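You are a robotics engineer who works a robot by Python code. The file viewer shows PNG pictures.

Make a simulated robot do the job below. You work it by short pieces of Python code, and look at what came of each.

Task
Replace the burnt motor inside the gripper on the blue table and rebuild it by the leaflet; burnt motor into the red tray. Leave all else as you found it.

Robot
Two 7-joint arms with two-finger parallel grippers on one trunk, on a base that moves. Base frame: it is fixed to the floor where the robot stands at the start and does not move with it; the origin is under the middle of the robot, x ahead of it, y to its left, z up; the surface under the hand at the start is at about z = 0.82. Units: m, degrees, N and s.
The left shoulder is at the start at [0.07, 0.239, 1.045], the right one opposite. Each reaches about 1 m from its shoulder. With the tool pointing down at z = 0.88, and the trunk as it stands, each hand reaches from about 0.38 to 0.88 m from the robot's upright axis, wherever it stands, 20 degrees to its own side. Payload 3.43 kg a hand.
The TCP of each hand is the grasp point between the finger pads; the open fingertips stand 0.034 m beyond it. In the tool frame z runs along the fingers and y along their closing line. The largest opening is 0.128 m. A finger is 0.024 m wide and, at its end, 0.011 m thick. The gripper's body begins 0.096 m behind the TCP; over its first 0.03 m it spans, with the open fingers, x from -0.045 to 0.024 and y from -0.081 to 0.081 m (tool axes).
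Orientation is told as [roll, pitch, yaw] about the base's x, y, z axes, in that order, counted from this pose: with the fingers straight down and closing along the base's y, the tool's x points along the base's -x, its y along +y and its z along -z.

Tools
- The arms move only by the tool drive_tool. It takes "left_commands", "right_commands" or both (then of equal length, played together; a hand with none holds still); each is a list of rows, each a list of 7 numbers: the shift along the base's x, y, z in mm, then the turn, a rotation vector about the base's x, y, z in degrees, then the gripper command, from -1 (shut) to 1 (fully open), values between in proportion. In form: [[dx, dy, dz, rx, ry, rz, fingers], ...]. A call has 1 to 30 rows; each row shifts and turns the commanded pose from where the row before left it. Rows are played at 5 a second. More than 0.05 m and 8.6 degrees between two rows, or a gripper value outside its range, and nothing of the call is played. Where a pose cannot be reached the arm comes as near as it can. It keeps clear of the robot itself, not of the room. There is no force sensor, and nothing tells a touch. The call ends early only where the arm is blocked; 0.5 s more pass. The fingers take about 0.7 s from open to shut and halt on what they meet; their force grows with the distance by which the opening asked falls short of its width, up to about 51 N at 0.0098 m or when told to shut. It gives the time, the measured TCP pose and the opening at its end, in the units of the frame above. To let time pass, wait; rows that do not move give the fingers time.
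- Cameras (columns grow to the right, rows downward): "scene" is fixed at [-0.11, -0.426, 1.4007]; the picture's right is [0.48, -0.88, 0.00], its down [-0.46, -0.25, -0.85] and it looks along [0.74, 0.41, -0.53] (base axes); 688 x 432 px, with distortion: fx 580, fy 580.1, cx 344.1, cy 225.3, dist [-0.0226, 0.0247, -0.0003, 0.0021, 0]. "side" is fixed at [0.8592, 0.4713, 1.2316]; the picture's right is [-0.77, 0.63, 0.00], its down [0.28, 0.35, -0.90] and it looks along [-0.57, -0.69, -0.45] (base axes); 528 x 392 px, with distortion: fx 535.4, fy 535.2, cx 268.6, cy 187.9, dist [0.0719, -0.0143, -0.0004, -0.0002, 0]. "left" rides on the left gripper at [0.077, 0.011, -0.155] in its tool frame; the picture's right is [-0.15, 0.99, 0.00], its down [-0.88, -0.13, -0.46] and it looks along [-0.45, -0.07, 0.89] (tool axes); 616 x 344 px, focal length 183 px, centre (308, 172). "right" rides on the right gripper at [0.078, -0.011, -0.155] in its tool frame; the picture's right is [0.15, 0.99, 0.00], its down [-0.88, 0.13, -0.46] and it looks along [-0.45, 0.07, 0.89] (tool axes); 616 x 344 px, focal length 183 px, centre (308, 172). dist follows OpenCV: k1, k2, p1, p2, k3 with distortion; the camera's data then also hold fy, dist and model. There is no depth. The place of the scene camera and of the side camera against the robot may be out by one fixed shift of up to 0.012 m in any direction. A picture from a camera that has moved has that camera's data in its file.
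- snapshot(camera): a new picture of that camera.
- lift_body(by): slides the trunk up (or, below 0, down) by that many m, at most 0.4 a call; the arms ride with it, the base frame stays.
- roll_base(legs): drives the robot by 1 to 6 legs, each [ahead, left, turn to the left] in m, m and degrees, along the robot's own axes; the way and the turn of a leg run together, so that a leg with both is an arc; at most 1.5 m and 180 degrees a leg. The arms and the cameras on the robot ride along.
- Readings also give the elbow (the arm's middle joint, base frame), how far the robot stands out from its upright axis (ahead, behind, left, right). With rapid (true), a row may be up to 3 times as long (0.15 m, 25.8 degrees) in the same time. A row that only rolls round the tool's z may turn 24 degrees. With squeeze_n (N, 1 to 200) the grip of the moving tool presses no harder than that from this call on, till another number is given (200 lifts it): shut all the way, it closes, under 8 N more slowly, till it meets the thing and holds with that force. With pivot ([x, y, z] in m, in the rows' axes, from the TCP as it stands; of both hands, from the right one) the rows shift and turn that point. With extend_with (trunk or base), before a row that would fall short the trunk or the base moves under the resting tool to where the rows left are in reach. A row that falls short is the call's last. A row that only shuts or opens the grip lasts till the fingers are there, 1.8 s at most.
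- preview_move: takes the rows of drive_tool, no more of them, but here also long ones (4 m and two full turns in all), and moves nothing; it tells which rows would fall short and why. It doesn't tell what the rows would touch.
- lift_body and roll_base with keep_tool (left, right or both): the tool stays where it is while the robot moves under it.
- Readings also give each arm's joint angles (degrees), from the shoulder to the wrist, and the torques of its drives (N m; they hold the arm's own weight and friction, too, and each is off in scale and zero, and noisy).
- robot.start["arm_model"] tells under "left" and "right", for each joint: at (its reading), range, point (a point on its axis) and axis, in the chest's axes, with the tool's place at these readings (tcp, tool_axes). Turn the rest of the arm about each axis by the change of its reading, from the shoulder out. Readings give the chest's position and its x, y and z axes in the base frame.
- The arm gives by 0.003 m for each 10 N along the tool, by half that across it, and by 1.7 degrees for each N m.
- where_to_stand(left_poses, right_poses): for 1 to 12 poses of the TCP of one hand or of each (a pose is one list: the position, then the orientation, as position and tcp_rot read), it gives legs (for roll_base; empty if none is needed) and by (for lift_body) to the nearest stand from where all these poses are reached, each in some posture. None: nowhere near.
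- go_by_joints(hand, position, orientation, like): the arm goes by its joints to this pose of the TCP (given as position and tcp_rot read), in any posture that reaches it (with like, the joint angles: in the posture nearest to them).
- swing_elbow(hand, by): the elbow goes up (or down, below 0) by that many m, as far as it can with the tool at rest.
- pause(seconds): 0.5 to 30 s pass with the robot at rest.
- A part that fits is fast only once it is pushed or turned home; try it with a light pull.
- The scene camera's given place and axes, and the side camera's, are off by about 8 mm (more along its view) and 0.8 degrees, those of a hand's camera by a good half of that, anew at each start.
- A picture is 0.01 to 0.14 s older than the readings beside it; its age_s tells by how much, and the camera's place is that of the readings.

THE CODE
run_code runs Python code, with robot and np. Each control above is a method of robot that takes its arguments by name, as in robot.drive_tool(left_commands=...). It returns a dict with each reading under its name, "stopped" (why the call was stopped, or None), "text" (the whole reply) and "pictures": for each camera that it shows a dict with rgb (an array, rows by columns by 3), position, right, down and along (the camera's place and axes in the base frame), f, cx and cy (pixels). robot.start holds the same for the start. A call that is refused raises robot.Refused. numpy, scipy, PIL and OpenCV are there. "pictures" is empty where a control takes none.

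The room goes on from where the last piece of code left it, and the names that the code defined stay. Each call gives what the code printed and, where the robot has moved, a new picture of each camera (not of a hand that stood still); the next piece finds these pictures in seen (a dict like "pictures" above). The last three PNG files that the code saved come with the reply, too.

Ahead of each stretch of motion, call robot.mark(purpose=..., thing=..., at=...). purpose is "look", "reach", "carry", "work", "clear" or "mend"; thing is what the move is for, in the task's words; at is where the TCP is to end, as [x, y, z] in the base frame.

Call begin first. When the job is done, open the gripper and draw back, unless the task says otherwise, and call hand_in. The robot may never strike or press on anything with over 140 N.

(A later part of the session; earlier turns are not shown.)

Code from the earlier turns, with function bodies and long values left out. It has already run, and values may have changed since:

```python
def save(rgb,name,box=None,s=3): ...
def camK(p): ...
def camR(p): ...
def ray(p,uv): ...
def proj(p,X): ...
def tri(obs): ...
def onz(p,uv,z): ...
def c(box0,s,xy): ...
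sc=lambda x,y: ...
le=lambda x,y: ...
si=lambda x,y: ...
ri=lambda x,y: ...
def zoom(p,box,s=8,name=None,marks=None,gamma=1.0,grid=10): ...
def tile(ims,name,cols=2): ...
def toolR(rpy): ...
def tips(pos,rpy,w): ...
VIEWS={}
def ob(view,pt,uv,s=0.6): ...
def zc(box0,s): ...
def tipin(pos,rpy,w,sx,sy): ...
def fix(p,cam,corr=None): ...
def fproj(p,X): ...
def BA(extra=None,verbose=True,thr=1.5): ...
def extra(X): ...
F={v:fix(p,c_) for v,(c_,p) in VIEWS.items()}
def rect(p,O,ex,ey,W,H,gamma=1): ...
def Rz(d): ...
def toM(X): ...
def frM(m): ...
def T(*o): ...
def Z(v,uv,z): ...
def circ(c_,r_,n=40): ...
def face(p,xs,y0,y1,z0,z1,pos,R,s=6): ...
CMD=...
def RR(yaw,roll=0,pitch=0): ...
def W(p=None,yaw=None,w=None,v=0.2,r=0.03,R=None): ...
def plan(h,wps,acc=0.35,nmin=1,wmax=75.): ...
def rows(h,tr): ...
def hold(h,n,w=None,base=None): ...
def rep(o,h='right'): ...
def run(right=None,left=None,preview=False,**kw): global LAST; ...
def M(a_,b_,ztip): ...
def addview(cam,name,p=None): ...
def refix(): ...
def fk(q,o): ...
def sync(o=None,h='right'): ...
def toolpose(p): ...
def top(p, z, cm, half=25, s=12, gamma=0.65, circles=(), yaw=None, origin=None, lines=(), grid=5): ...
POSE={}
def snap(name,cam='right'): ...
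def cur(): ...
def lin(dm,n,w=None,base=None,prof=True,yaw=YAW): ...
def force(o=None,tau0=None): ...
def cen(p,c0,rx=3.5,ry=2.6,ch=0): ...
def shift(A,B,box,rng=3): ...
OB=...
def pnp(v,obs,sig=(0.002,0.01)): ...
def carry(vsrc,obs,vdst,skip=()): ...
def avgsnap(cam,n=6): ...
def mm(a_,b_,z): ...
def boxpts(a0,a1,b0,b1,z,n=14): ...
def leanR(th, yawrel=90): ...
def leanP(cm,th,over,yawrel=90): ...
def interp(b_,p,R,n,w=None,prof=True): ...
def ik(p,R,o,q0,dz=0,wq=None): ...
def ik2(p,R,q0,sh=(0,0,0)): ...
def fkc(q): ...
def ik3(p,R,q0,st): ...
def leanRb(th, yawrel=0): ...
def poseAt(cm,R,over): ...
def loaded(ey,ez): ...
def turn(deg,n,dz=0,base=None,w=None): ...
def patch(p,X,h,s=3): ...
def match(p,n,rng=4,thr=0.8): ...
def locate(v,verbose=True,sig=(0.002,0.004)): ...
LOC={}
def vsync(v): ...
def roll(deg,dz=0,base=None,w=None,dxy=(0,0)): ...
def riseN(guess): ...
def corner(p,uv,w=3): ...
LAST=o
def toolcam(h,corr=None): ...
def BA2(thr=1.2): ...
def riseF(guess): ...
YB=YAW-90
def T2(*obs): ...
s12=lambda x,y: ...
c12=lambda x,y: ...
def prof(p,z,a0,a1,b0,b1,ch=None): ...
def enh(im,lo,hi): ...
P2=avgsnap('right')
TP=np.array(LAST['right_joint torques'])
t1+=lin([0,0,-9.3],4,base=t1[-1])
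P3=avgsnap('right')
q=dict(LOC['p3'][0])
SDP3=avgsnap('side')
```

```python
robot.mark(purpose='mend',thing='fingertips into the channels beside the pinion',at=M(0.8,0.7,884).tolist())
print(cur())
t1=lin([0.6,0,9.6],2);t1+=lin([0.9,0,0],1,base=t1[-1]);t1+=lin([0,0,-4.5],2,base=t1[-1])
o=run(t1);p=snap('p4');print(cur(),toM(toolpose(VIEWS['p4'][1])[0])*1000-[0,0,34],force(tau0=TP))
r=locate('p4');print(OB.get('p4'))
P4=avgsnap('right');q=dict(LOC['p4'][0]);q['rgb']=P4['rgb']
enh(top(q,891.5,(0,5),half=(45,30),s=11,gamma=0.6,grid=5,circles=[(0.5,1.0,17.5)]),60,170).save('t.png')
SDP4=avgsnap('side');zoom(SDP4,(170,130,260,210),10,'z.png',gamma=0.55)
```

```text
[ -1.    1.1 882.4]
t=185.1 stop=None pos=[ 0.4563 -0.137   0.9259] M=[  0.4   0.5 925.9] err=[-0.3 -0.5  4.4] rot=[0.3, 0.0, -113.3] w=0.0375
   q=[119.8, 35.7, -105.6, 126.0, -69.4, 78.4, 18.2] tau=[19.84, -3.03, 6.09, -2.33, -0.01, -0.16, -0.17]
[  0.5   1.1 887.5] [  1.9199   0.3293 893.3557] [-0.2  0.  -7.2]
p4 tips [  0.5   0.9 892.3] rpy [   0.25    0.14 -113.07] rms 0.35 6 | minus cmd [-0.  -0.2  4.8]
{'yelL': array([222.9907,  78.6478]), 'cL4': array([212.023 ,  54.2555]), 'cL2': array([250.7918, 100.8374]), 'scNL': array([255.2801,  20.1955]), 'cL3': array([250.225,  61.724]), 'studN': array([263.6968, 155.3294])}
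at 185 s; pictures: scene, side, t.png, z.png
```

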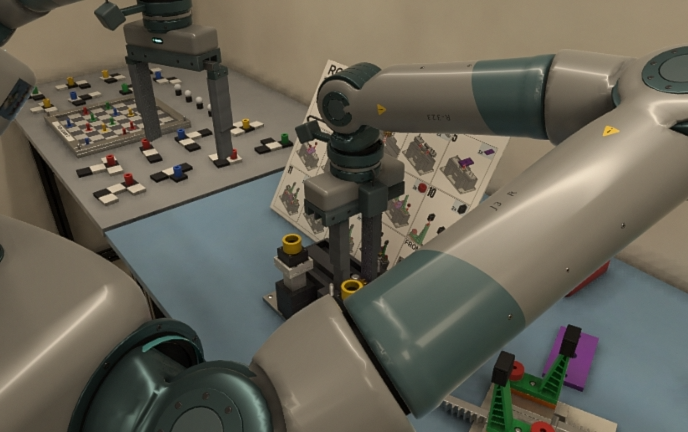

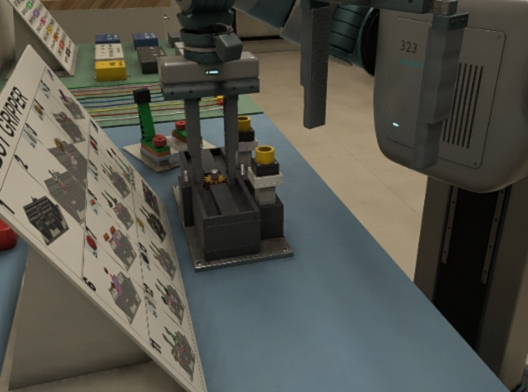

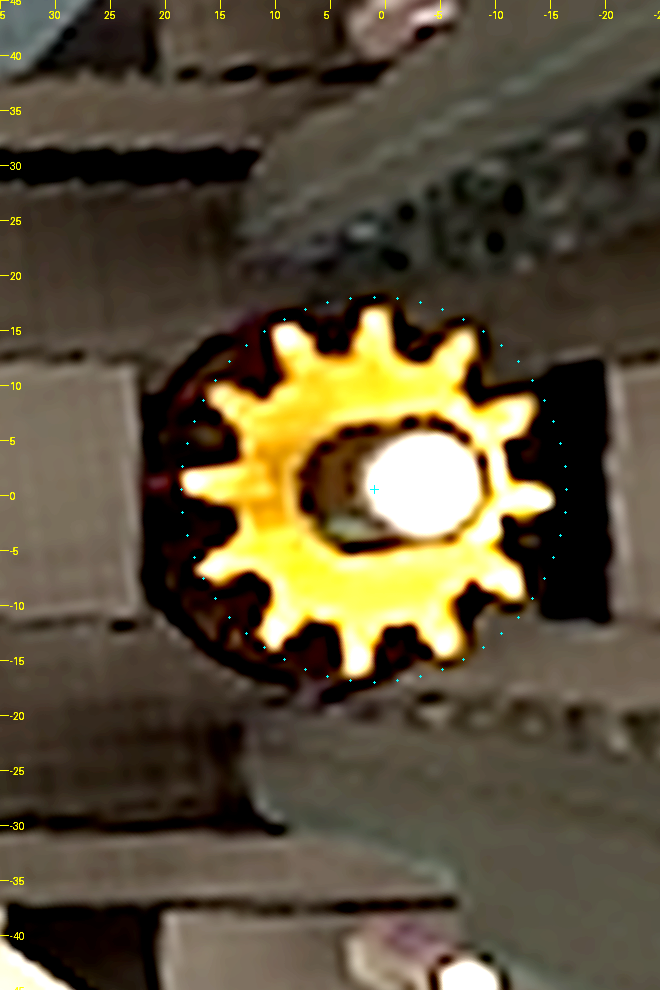

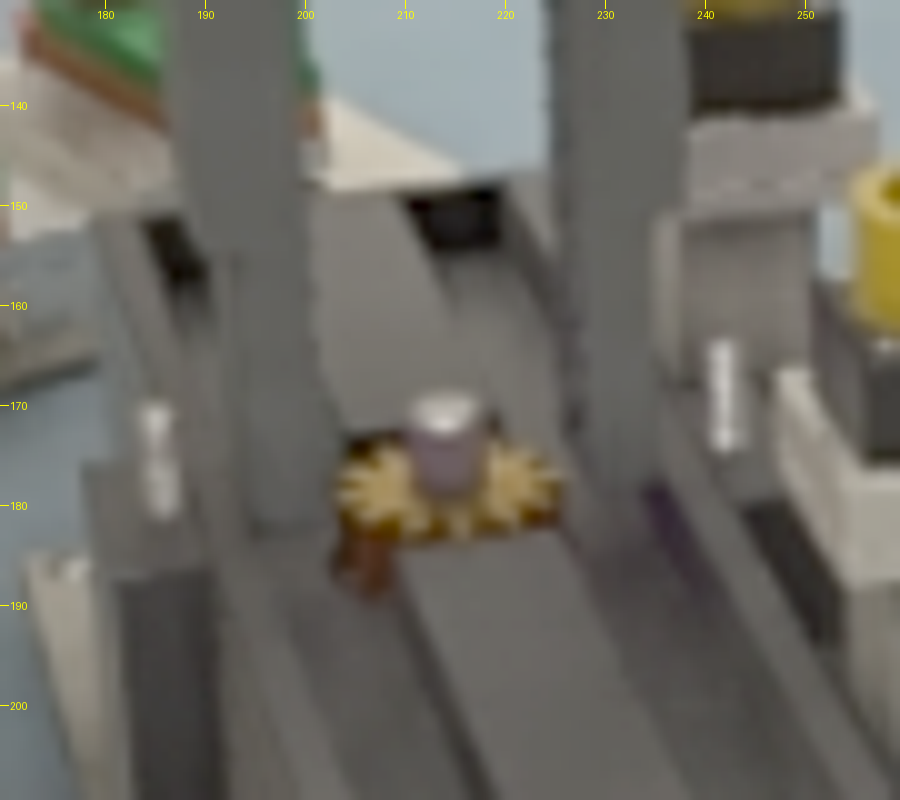

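```python
def tooltop(v,zt,half=(40,25),s=12,gamma=0.6,img=None,cm=(0,0)):
    # view in the plane zt (mm behind nominal tips), up = along closing line
    p=dict(F[v]);
    if img is not None: p['rgb']=img['rgb']
    tp,Rt=toolpose(VIEWS[v][1])
    yaw=POSE[v]['R'].as_euler('xyz',degrees=True)[2]+90
    return top(p,(tp[2]-0.034)*1000+zt,cm,half=half,s=s,gamma=gamma,yaw=yaw,origin=tp[:2],grid=5)
tile([tooltop('j7',-1.2),tooltop('k6',-1.2),tooltop('j6',-1.2)],'t.png',3)
tile([zoom(F['j7'],(265,130,355,185),12,gamma=0.6),zoom(P4,(265,130,355,185),12,gamma=0.45)],'z.png',1)
```

```text
at 185 s; pictures: t.png, z.png
```

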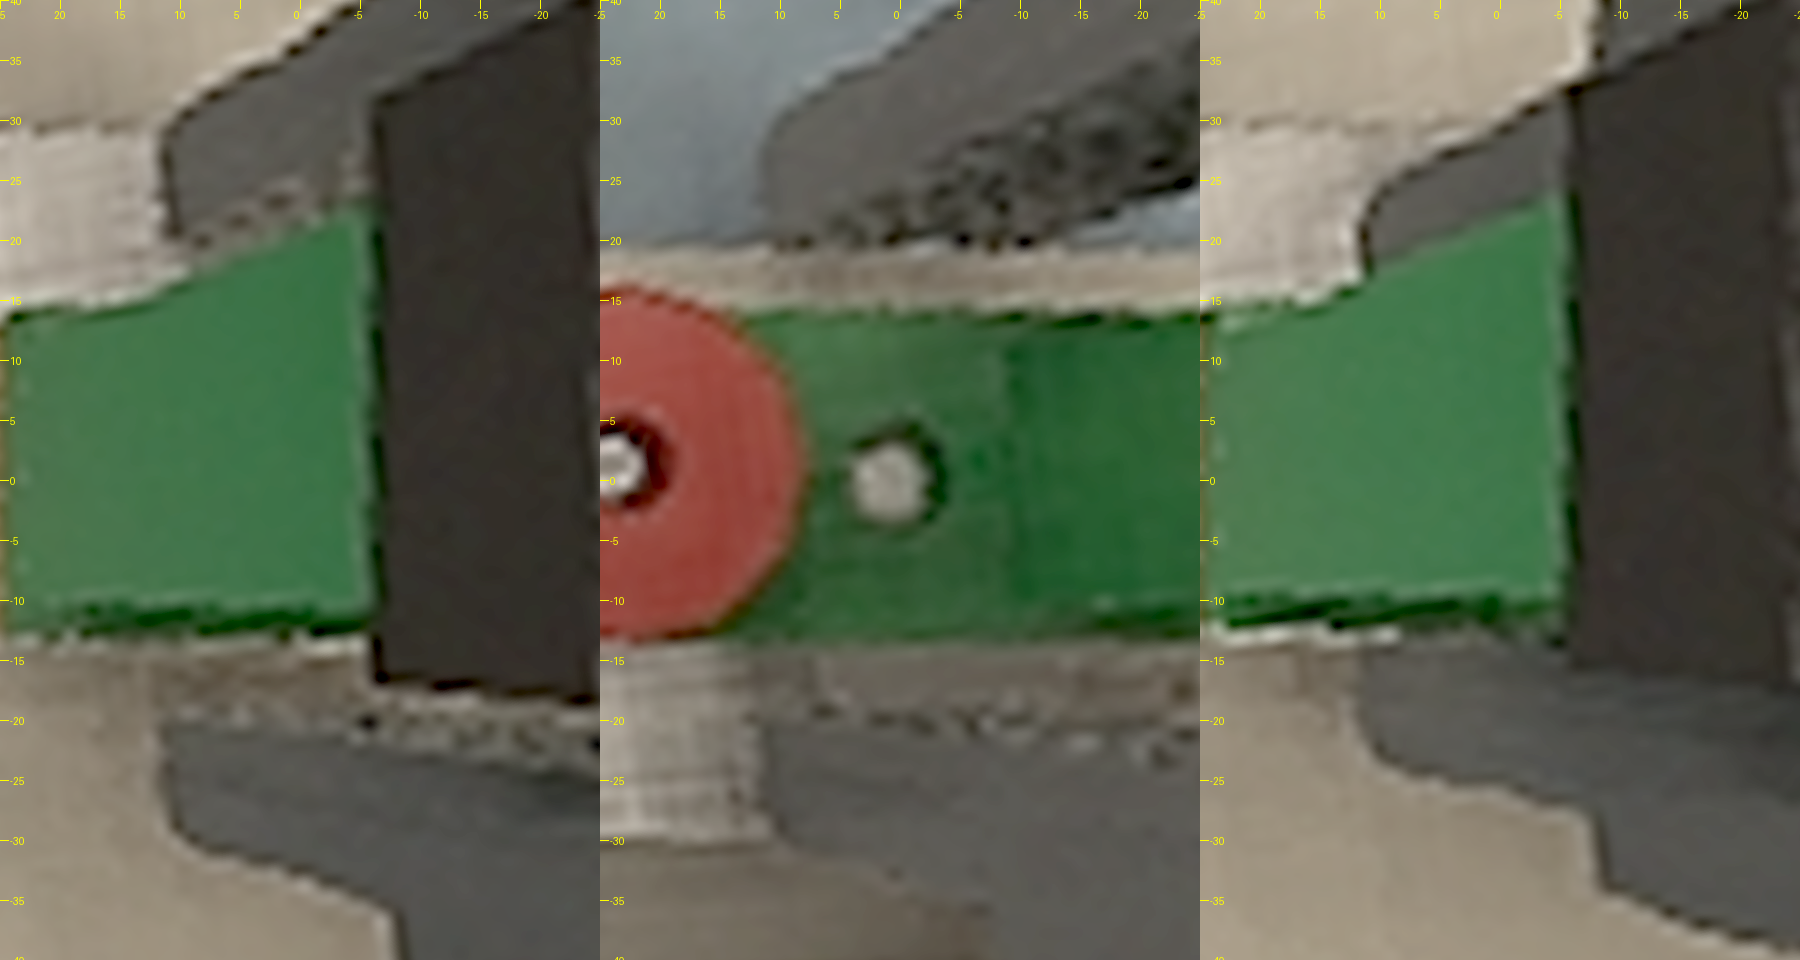

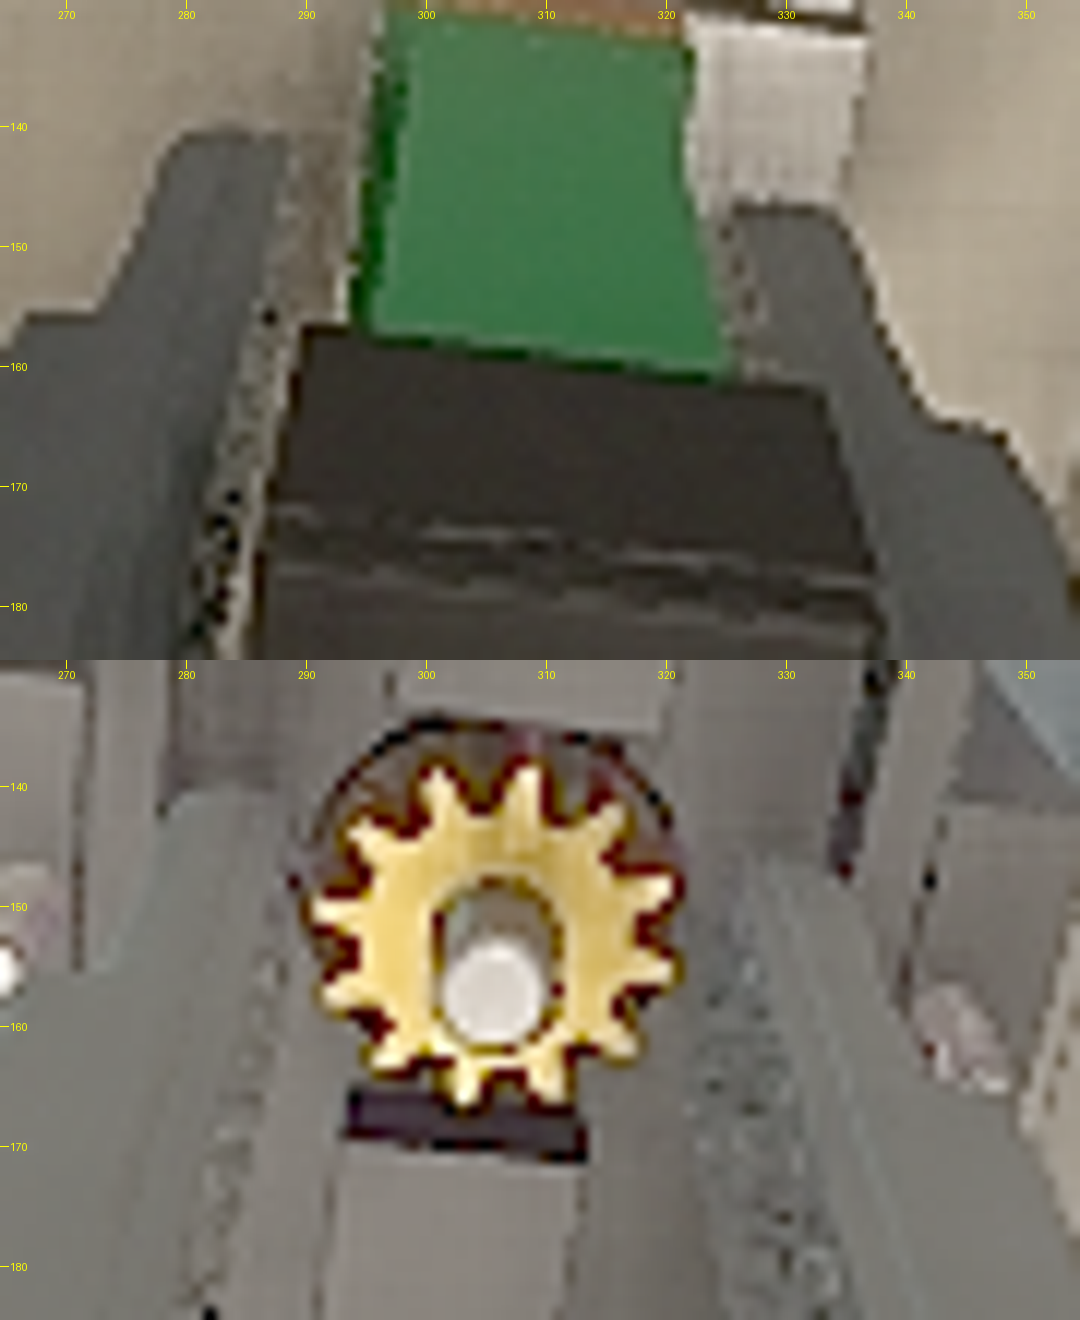

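```python
t1=lin([0.2,0,6.0],2);t1+=hold('right',1,0.0353,t1[-1]);t1+=lin([0,0,-6.0],3,base=t1[-1])
o=run(t1);p=snap('p5');print(cur(),toM(toolpose(VIEWS['p5'][1])[0])*1000-[0,0,34],force(tau0=TP))
r=locate('p5');print(OB.get('p5'))
P5=avgsnap('right');q=dict(LOC['p5'][0]);q['rgb']=P5['rgb']
zoom(P5,(265,130,355,185),12,'t.png',gamma=0.45)
SDP5=avgsnap('side');zoom(SDP5,(170,130,260,210),10,'z.png',gamma=0.55)
```

```text
t=186.7 stop=None pos=[ 0.4568 -0.1373  0.9229] M=[  1.    0.4 922.9] err=[ 0.  -0.7  1.4] rot=[0.0, 0.0, -113.3] w=0.0357
   q=[119.4, 35.8, -105.6, 126.1, -69.4, 78.4, 18.2] tau=[22.44, -2.8, 8.4, -3.44, -0.07, -0.11, -0.26]
[  0.7   1.1 887.5] [  0.0536   0.7171 890.618 ] [ 0.  0. -0.]
p5 tips [  0.3   0.6 890.1] rpy [  -0.04    0.12 -113.12] rms 0.38 6 | minus cmd [-0.4 -0.5  2.6]
{'yelL': array([221.6206,  78.3105]), 'cL4': array([210.8572,  53.358 ]), 'cL2': array([250.117 , 100.6803]), 'scNL': array([255.0494,  19.3886]), 'cL3': array([249.3291,  61.0034]), 'studN': array([263.3066, 155.9474])}
at 187 s; pictures: scene, side, t.png, z.png
```

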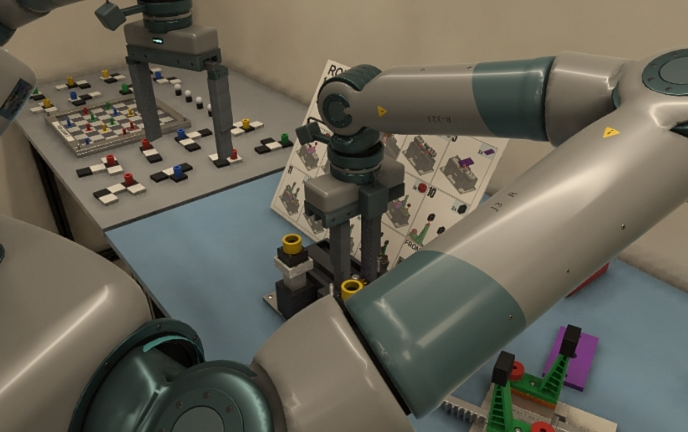

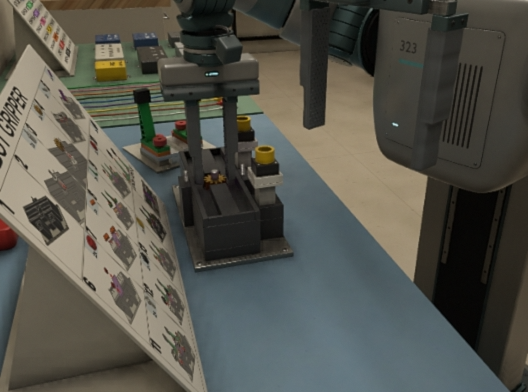

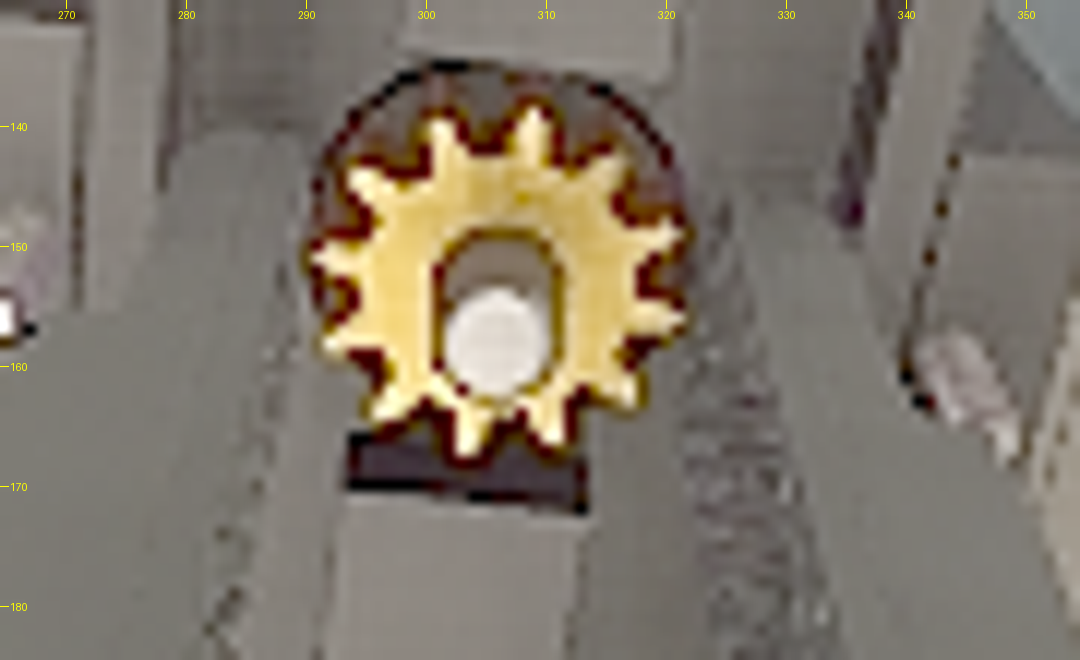

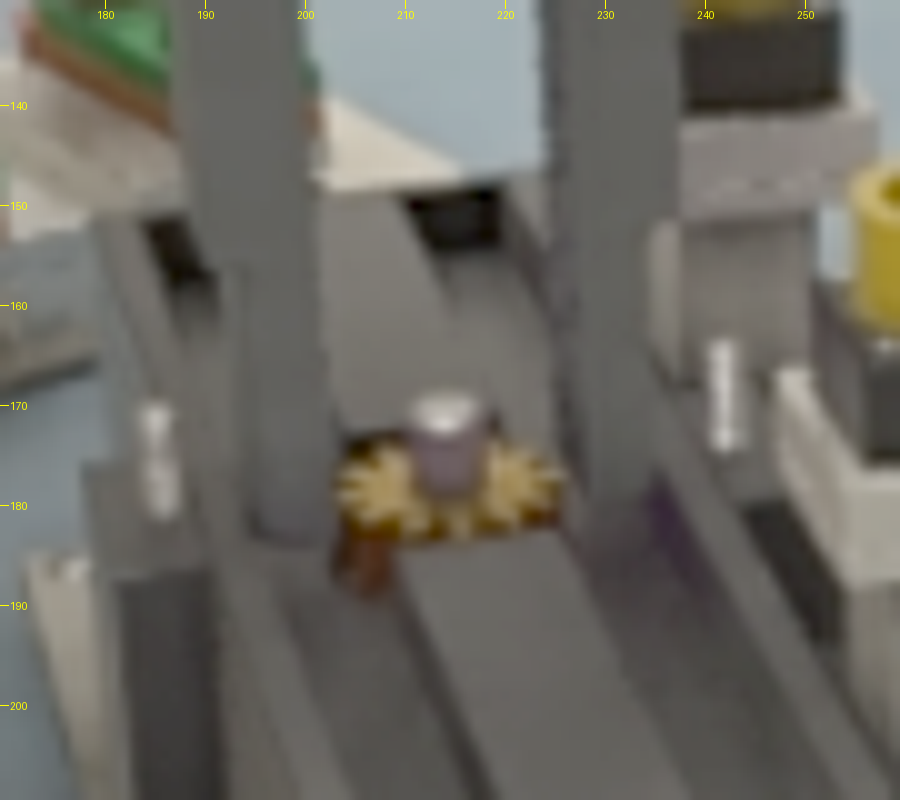

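```python
robot.mark(purpose='reach',thing='pinion',at=M(0.7,1.0,883.5).tolist())
t1=lin([0,0,-6.3],3)
o=run(t1);print(force(tau0=TP))
if force(tau0=TP)[2]>-6:
    o=run(hold('right',1,0.0))
p=snap('p6');print(cur(),toM(toolpose(VIEWS['p6'][1])[0])*1000-[0,0,34],force(tau0=TP))
r=locate('p6');print(OB.get('p6'));TP6=np.array(LAST['right_joint torques']);PIN_SEAT=dict(CMD['right'])
P6=avgsnap('right');q=dict(LOC['p6'][0]);q['rgb']=P6['rgb']
tile([zoom(P6,(265,130,355,185),10,gamma=0.45),top(q,891.5,(0,0),half=(25,25),s=11,gamma=0.8,grid=5,circles=[(0.6,1.0,17.2)])],'t.png',2)
SDP6=avgsnap('side');zoom(SDP6,(170,130,260,210),10,'z.png',gamma=0.55)
```

```text
t=187.9 stop=None pos=[ 0.4567 -0.136   0.9182] M=[  0.4   1.6 918.2] err=[-0.1  0.6  3. ] rot=[0.0, 0.0, -113.3] w=0.0357
   q=[118.9, 35.6, -105.8, 126.2, -70.2, 78.0, 18.5] tau=[22.49, -2.74, 8.66, -2.85, -0.08, -0.14, -0.18]
[-0.1  0.1  0.1]
t=188.4 stop=None pos=[ 0.4565 -0.1361  0.9181] M=[  0.3   1.4 918.1] err=[-0.3  0.5  2.9] rot=[-0.1, 0.0, -113.3] w=0.0325
   q=[118.8, 35.7, -105.8, 126.2, -70.2, 78.1, 18.4] tau=[22.21, -1.73, 7.79, -3.16, -0.16, 0.17, -0.22]
[  0.7   1.1 881.2] [  0.7011   0.9258 885.3133] [ 0.9 -1.2 -0.8]
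p6 tips [  0.6   1.3 884.2] rpy [  -0.08    0.13 -113.12] rms 0.44 6 | minus cmd [-0.1  0.2  3. ]
{'yelL': array([216.9214,  79.6719]), 'cL4': array([205.8139,  53.5636]), 'cL2': array([247.2646, 102.7795]), 'scNL': array([253.4889,  18.7838]), 'cL3': array([246.1712,  61.6387]), 'studN': array([261.7436, 159.0941])}
at 188 s; pictures: scene, right, side, t.png, z.png
```

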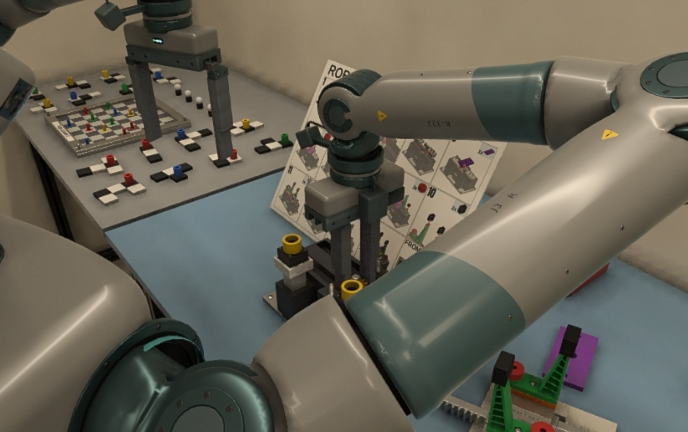

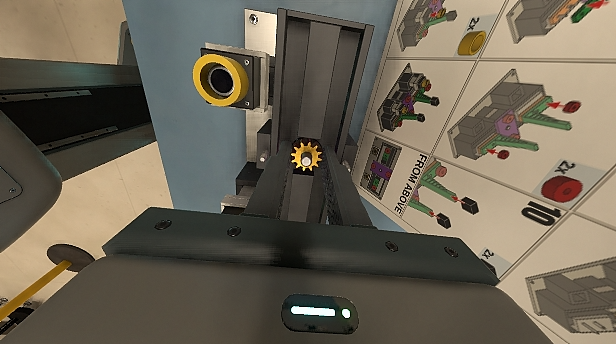

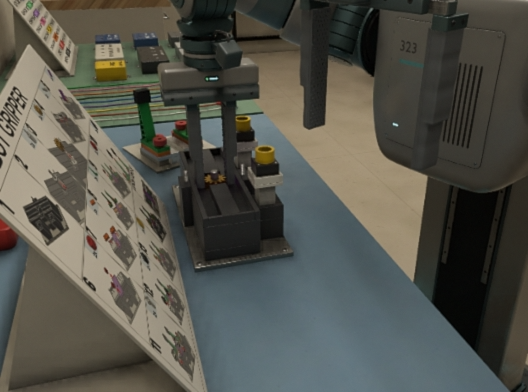

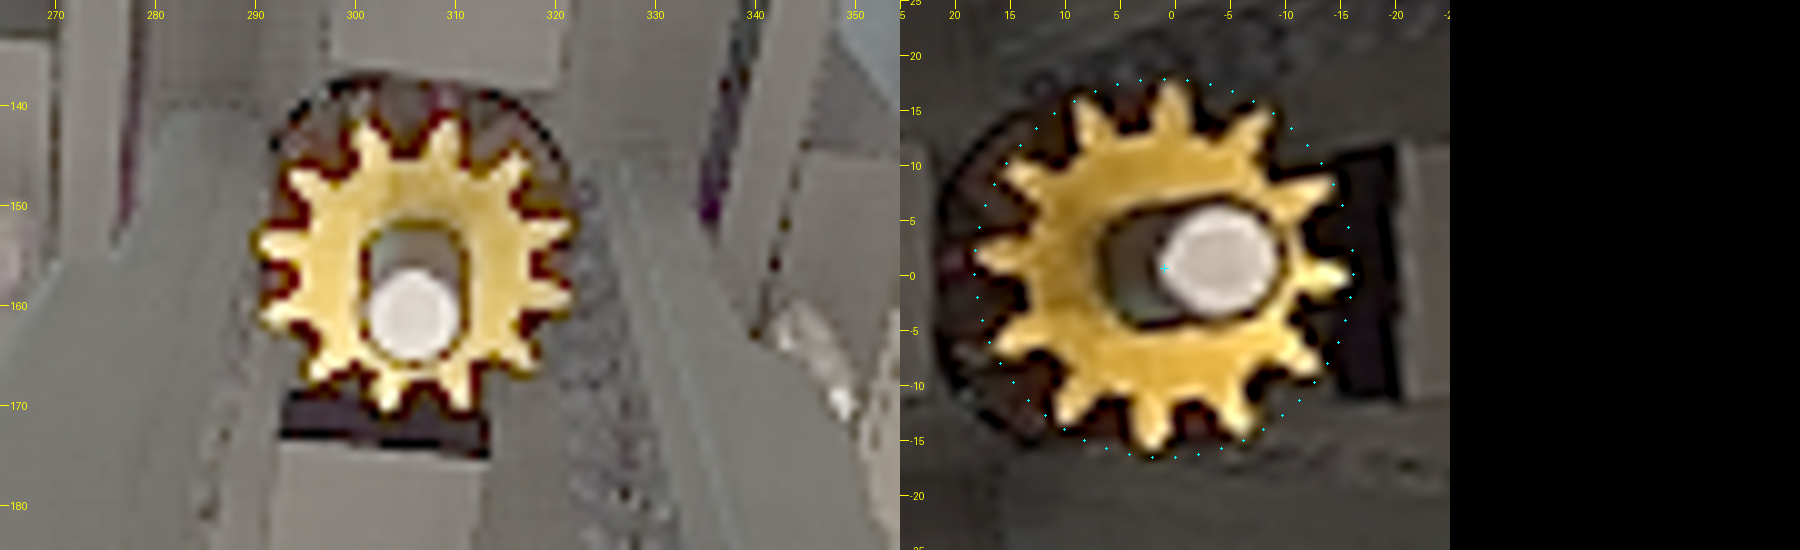

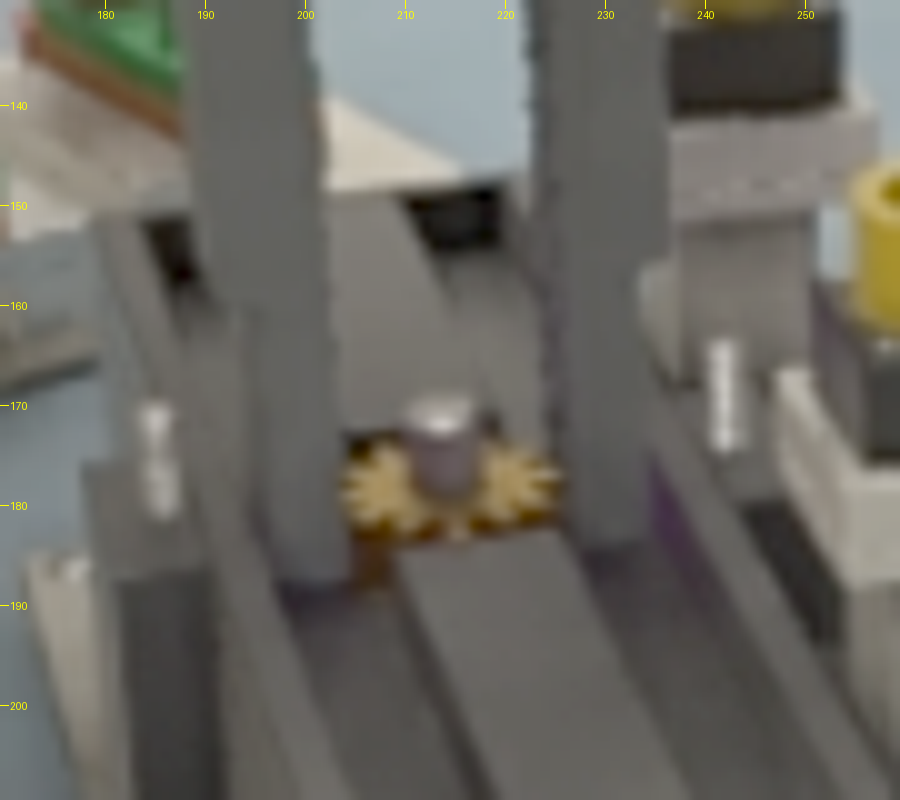

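```python
robot.mark(purpose='carry',thing='pinion: off the shaft, onto the table',at=[0.50,-0.505,0.859])
o=run(lin([0,0,11],4));p=snap('p7');print(cur(),force(tau0=TP))
r=locate('p7')
P7=avgsnap('right');SDP7=avgsnap('side')
tile([zoom(P7,(265,130,355,185),10,gamma=0.45),zoom(SDP7,(170,140,260,195),10,gamma=0.55)],'z.png',2)
```

```text
t=189.6 stop=None pos=[ 0.4566 -0.1371  0.9275] M=[  0.7   0.5 927.5] err=[-0.2 -0.5  1.3] rot=[0.0, 0.1, -113.3] w=0.0325
   q=[119.6, 36.0, -105.1, 126.0, -69.0, 78.8, 18.0] tau=[23.62, -1.75, 8.92, -2.79, 0.2, 0.19, -0.17]
[  0.7   1.1 892.2] [-0.7 -1.8  3.2]
p7 tips [  1.    0.2 893.6] rpy [  -0.03    0.16 -112.99] rms 0.33 7 | minus cmd [ 0.3 -0.9  1.4]
at 190 s; pictures: scene, right, side, z.png
```

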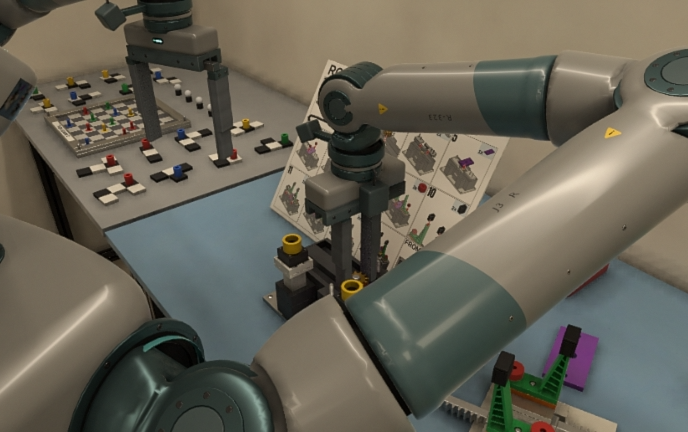

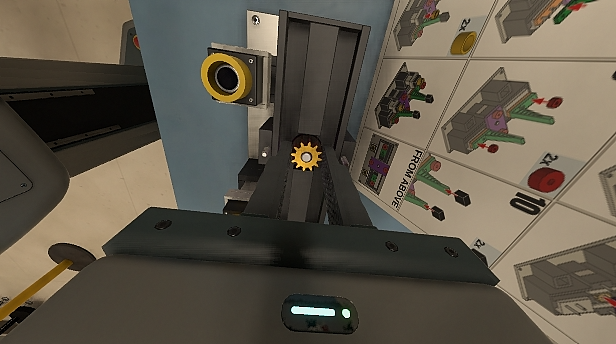

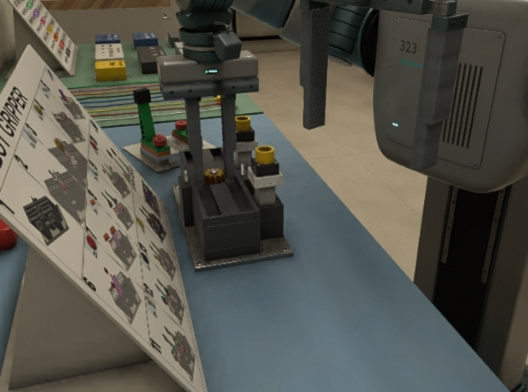

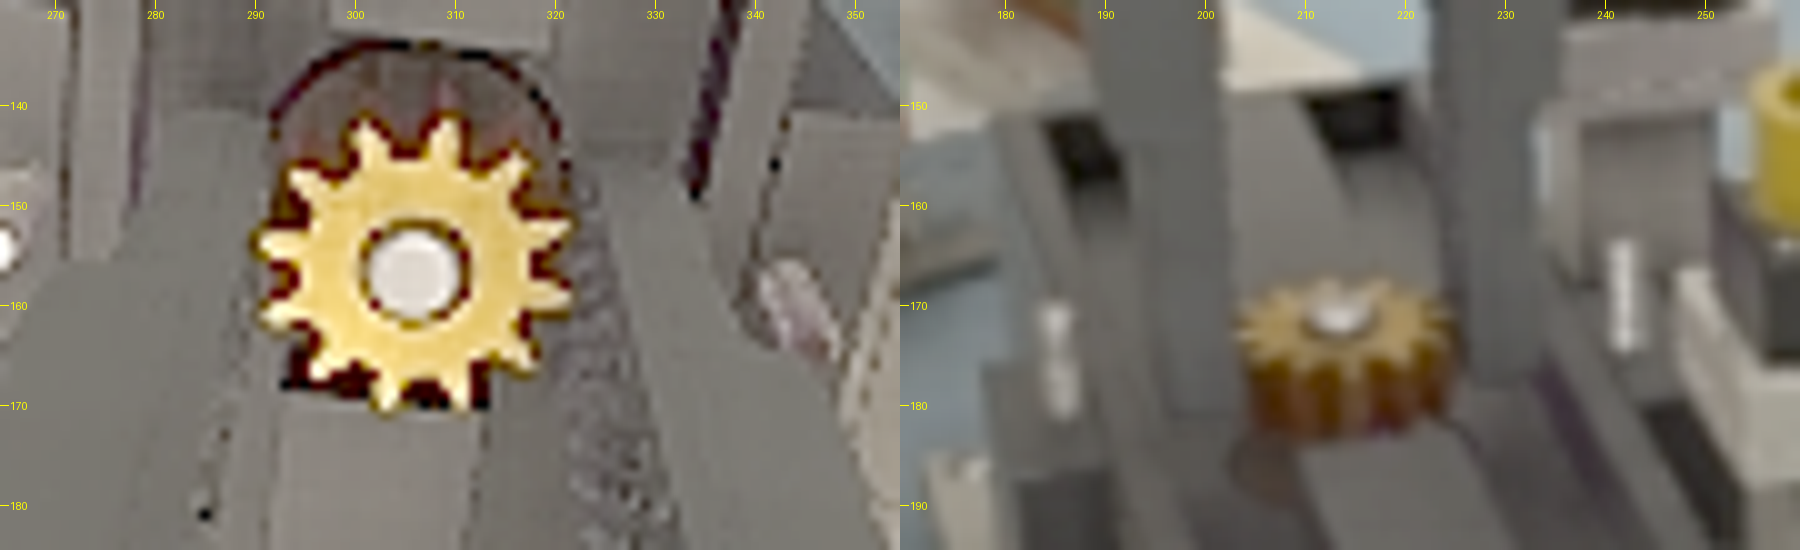

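```python
PP=np.array([0.490,-0.345,0.858])
robot.mark(purpose='carry',thing='pinion: onto the table',at=PP.tolist())
c0=cur()
tr=plan('right',[W(M(c0[0],c0[1],912),YB,v=0.06,r=0),W(M(c0[0],c0[1],935),YB,v=0.12,r=0.018),W(M(60,-110,935),YB,v=0.2,r=0.03),W([PP[0],PP[1],0.93],YB,v=0.2,r=0.035),W(PP+[0,0,0.006],YB,v=0.09),W(PP,YB,v=0.02,r=0)])
print(len(tr),run(tr,preview=True))
o=run(tr);p=snap('p8');print(toolpose(VIEWS['p8'][1])[0])
P8=avgsnap('right');SC8=avgsnap('scene');SD11=avgsnap('side');LP8=avgsnap('left')
print('in hand',shift(P7,P8,(292,144,320,168)))
tile([zoom(P8,(265,125,355,190),9,gamma=0.7),zoom(SC8,(470,290,560,355),9,gamma=0.7),zoom(SD11,(170,140,260,205),9,gamma=0.55),zoom(LP8,(115,110,205,175),9,gamma=0.55)],'z.png',2)
```

```text
16 every row is in reach
t=193.9 stop=None pos=[ 0.4923 -0.3457  0.859 ] M=[ 116.  -176.9  859. ] err=[ 2.3 -0.7  1. ] rot=[-0.1, 0.0, -113.3] w=0.0325
   q=[115.0, 62.8, -112.5, 122.3, -80.7, 84.0, -10.0] tau=[19.08, -5.71, 9.77, -1.55, -0.07, -0.11, -0.19]
[ 0.4901 -0.3455  0.8609]
in hand [-0.14 -0.01]
at 194 s; pictures: scene, right, side, z.png
```

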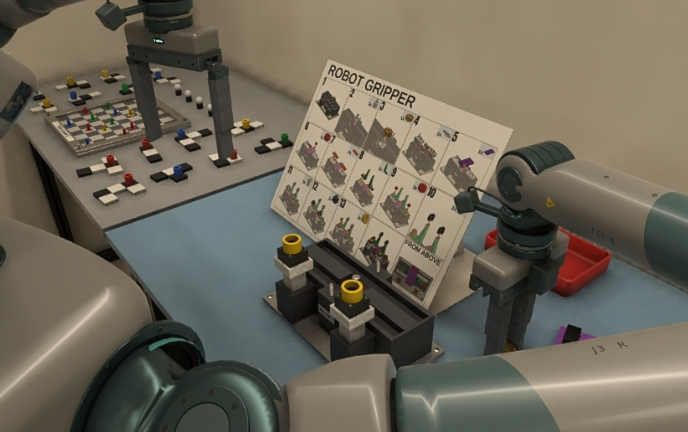

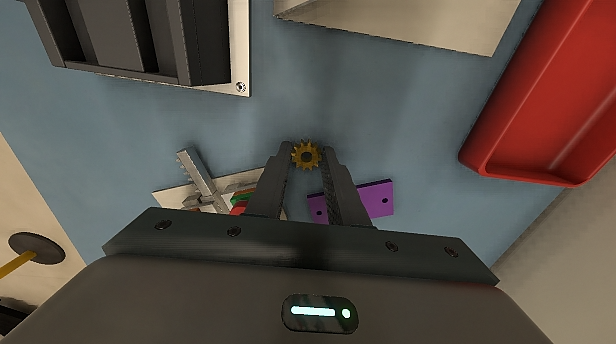

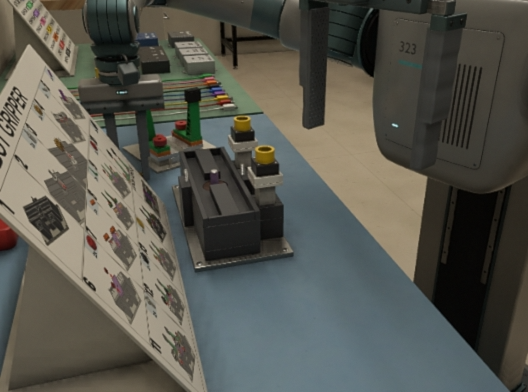

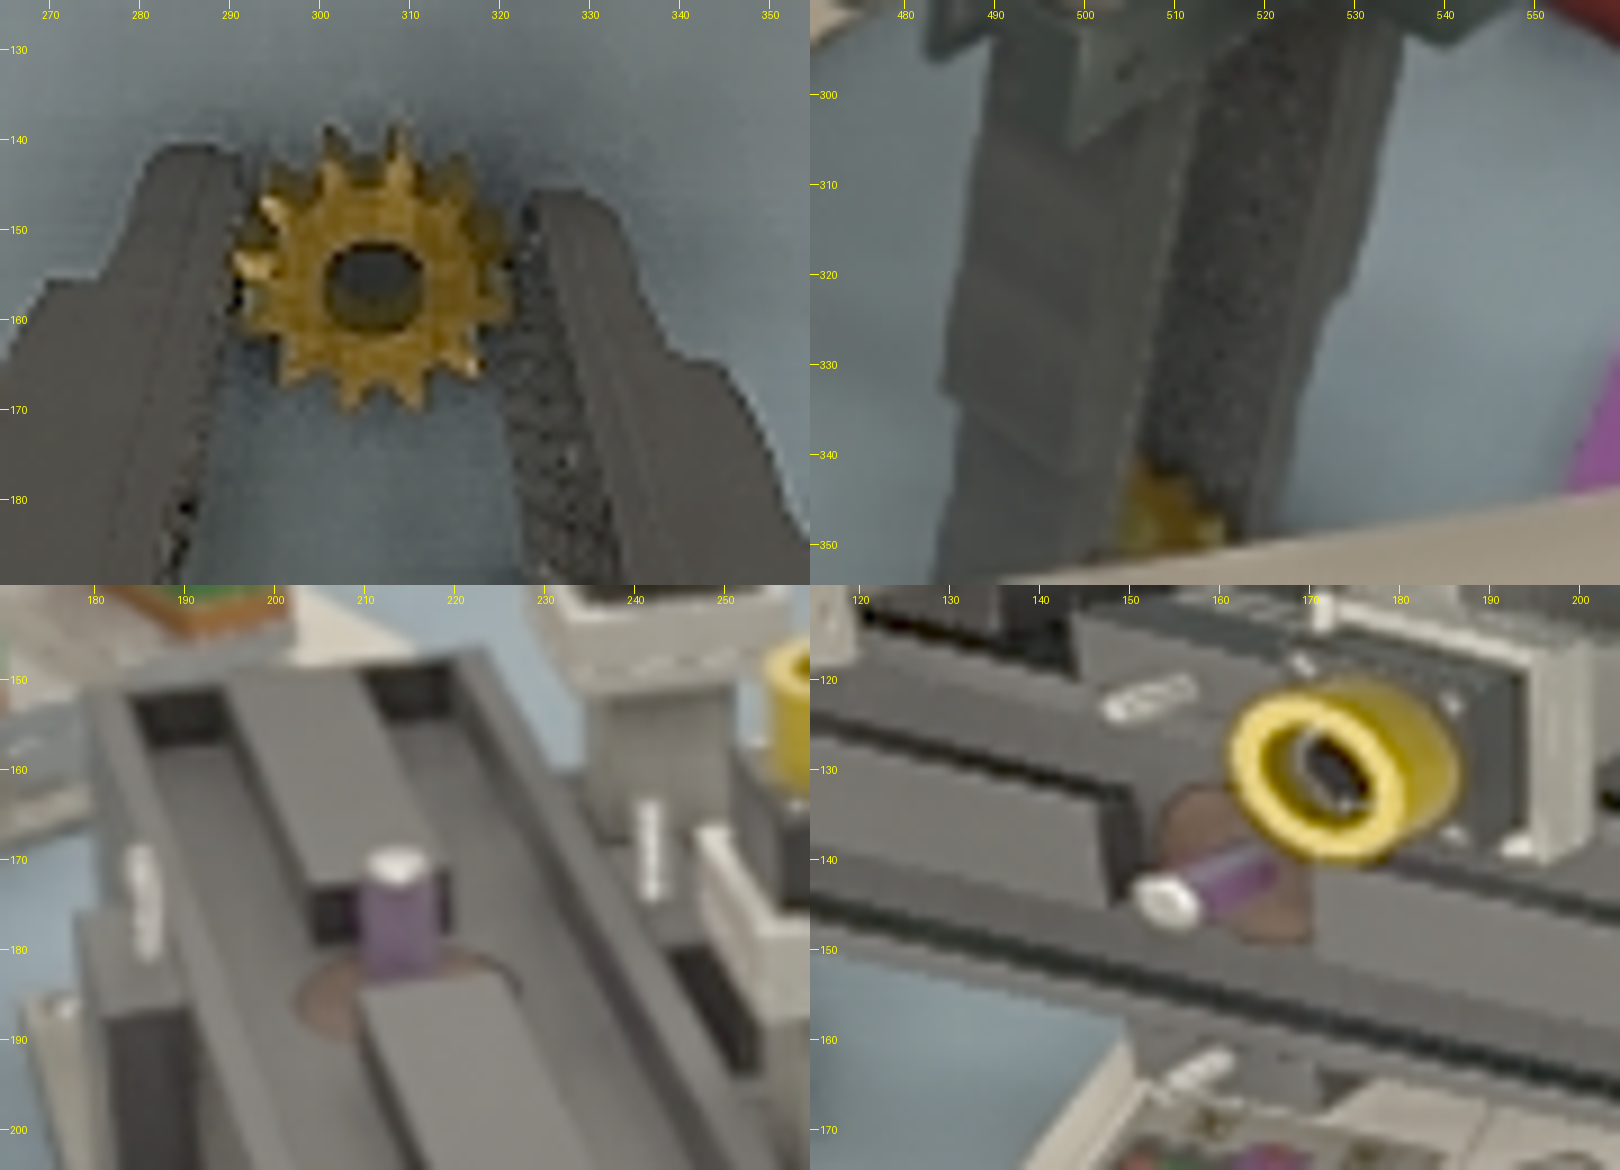

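```python
T8=np.array(LAST['right_joint torques'])
o=run(lin([0,0,-3.5],2));p=snap('p9');print(toolpose(VIEWS['p9'][1])[0],force(tau0=T8))
SD12=avgsnap('side');print('hand',shift(SD11,SD12,(100,80,165,112)))
P9=avgsnap('right');print('in hand',shift(P8,P9,(292,144,320,168)),'plate',shift(P8,P9,(225,70,255,100)))
```

```text
t=194.5 stop=None pos=[ 0.4908 -0.3433  0.8591] M=[ 113.7 -175.3  859.1] err=[0.8 1.7 4.6] rot=[0.1, 0.0, -113.3] w=0.0325
   q=[114.9, 62.8, -112.5, 122.5, -80.9, 83.9, -9.7] tau=[16.71, -5.56, 8.32, -1.41, 0.28, -0.24, -0.29]
[ 0.4919 -0.345   0.8587] [-1.1  0.7 -4.9]
hand [1.19 0.31]
in hand [0.01 0.03] plate [0.86 0.53]
at 195 s; pictures: scene, side
```

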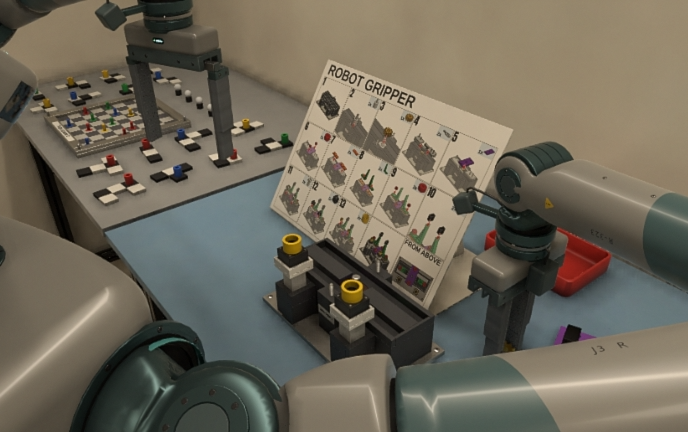

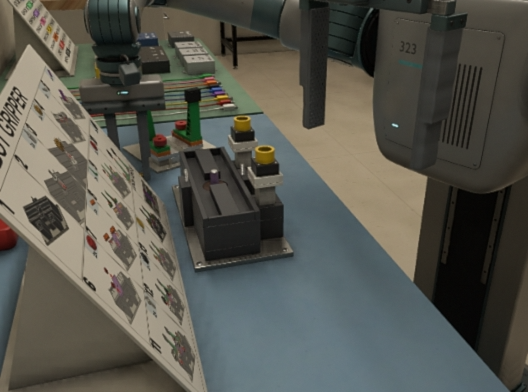

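```python
robot.mark(purpose='clear',thing='pinion on the table',at=[0.49,-0.345,0.93])
t1=lin([0,0,2.5],1,w=0.031);t1+=hold('right',1,0.044,t1[-1])
o=run(t1);p=snap('p10');PIN_REST=dict(CMD['right']);print(toolpose(VIEWS['p10'][1])[0])
P10=avgsnap('right');print('pinion in pic',shift(P9,P10,(294,144,318,168)))
p0=CMD['right']['p']
tr=plan('right',[W([p0[0],p0[1],0.945],YB,v=0.2,r=0.04),W(M(55,-100,935),YB,v=0.22,r=0.03),W(M(0.7,1.0,935),YB,v=0.2,r=0.022),W(M(0.7,1.0,884),YB,v=0.08)])
for i,t in enumerate(tr): t['w']=0.044 if i<4 else 0.026
for t in tr: print((toM(t['p'])*1000-[0,0,34]).round(1),t['w'])
robot.mark(purpose='reach',thing='burnt motor (by its shaft)',at=M(0.7,1.0,885).tolist())
o=run(tr);p=snap('o1');print(toM(toolpose(VIEWS['o1'][1])[0])*1000-[0,0,34])
r=locate('o1');O1=avgsnap('right');q=dict(LOC['o1'][0]);q['rgb']=O1['rgb']
tile([zoom(O1,(265,125,355,190),9,gamma=0.5),top(q,879.5,(0,0),half=(27,27),s=11,gamma=0.5,grid=5,circles=[(0.7,1.0,17.5),(0.7,1.0,5.5)]),zoom(P10,(265,125,355,190),9,gamma=0.7)],'z.png',2)
```

```text
t=195.5 stop=None pos=[ 0.4903 -0.3436  0.8589] M=[ 113.4 -175.8  858.9] err=[0.3 1.4 1.9] rot=[0.0, 0.0, -113.3] w=0.0438
   q=[114.9, 62.9, -112.4, 122.5, -80.9, 84.0, -9.8] tau=[18.84, -6.74, 9.58, -1.97, 0.06, -0.12, -0.24]
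[ 0.4914 -0.3454  0.8585]
pinion in pic [ 0.19 -0.17]
[ 113.7 -177.2  829.1] 0.044
[ 113.7 -177.2  847.3] 0.044
[ 113.5 -177.   877.6] 0.044
[ 106.5 -167.8  905.9] 0.044
[  87.3 -142.5  921.8] 0.026
[  63.4 -110.5  931.1] 0.026
[ 43.6 -78.7 934.9] 0.026
[ 25.9 -45.9 935. ] 0.026
[ 10.4 -17.  935. ] 0.026
[  3.2  -3.6 929.3] 0.026
[  0.9   0.6 919.1] 0.026
[  0.7   1.  904.7] 0.026
[  0.7   1.  890.1] 0.026
[  0.7   1.  884. ] 0.026
t=199.3 stop=None pos=[ 0.4567 -0.1365  0.9183] M=[  0.6   1.1 918.3] err=[-0.   0.2  0.3] rot=[0.1, 0.1, -113.3] w=0.0258
   q=[118.9, 35.7, -105.4, 126.3, -70.0, 78.3, 18.7] tau=[22.38, -1.79, 8.36, -2.85, -0.07, -0.1, -0.25]
[  1.2709   1.6265 886.8879]
o1 tips [ -0.1   1.4 885.8] rpy [   0.04    0.19 -113.16] rms 0.41 6 | minus cmd [-0.8  0.4  1.8]
at 199 s; pictures: scene, right, side, z.png
```

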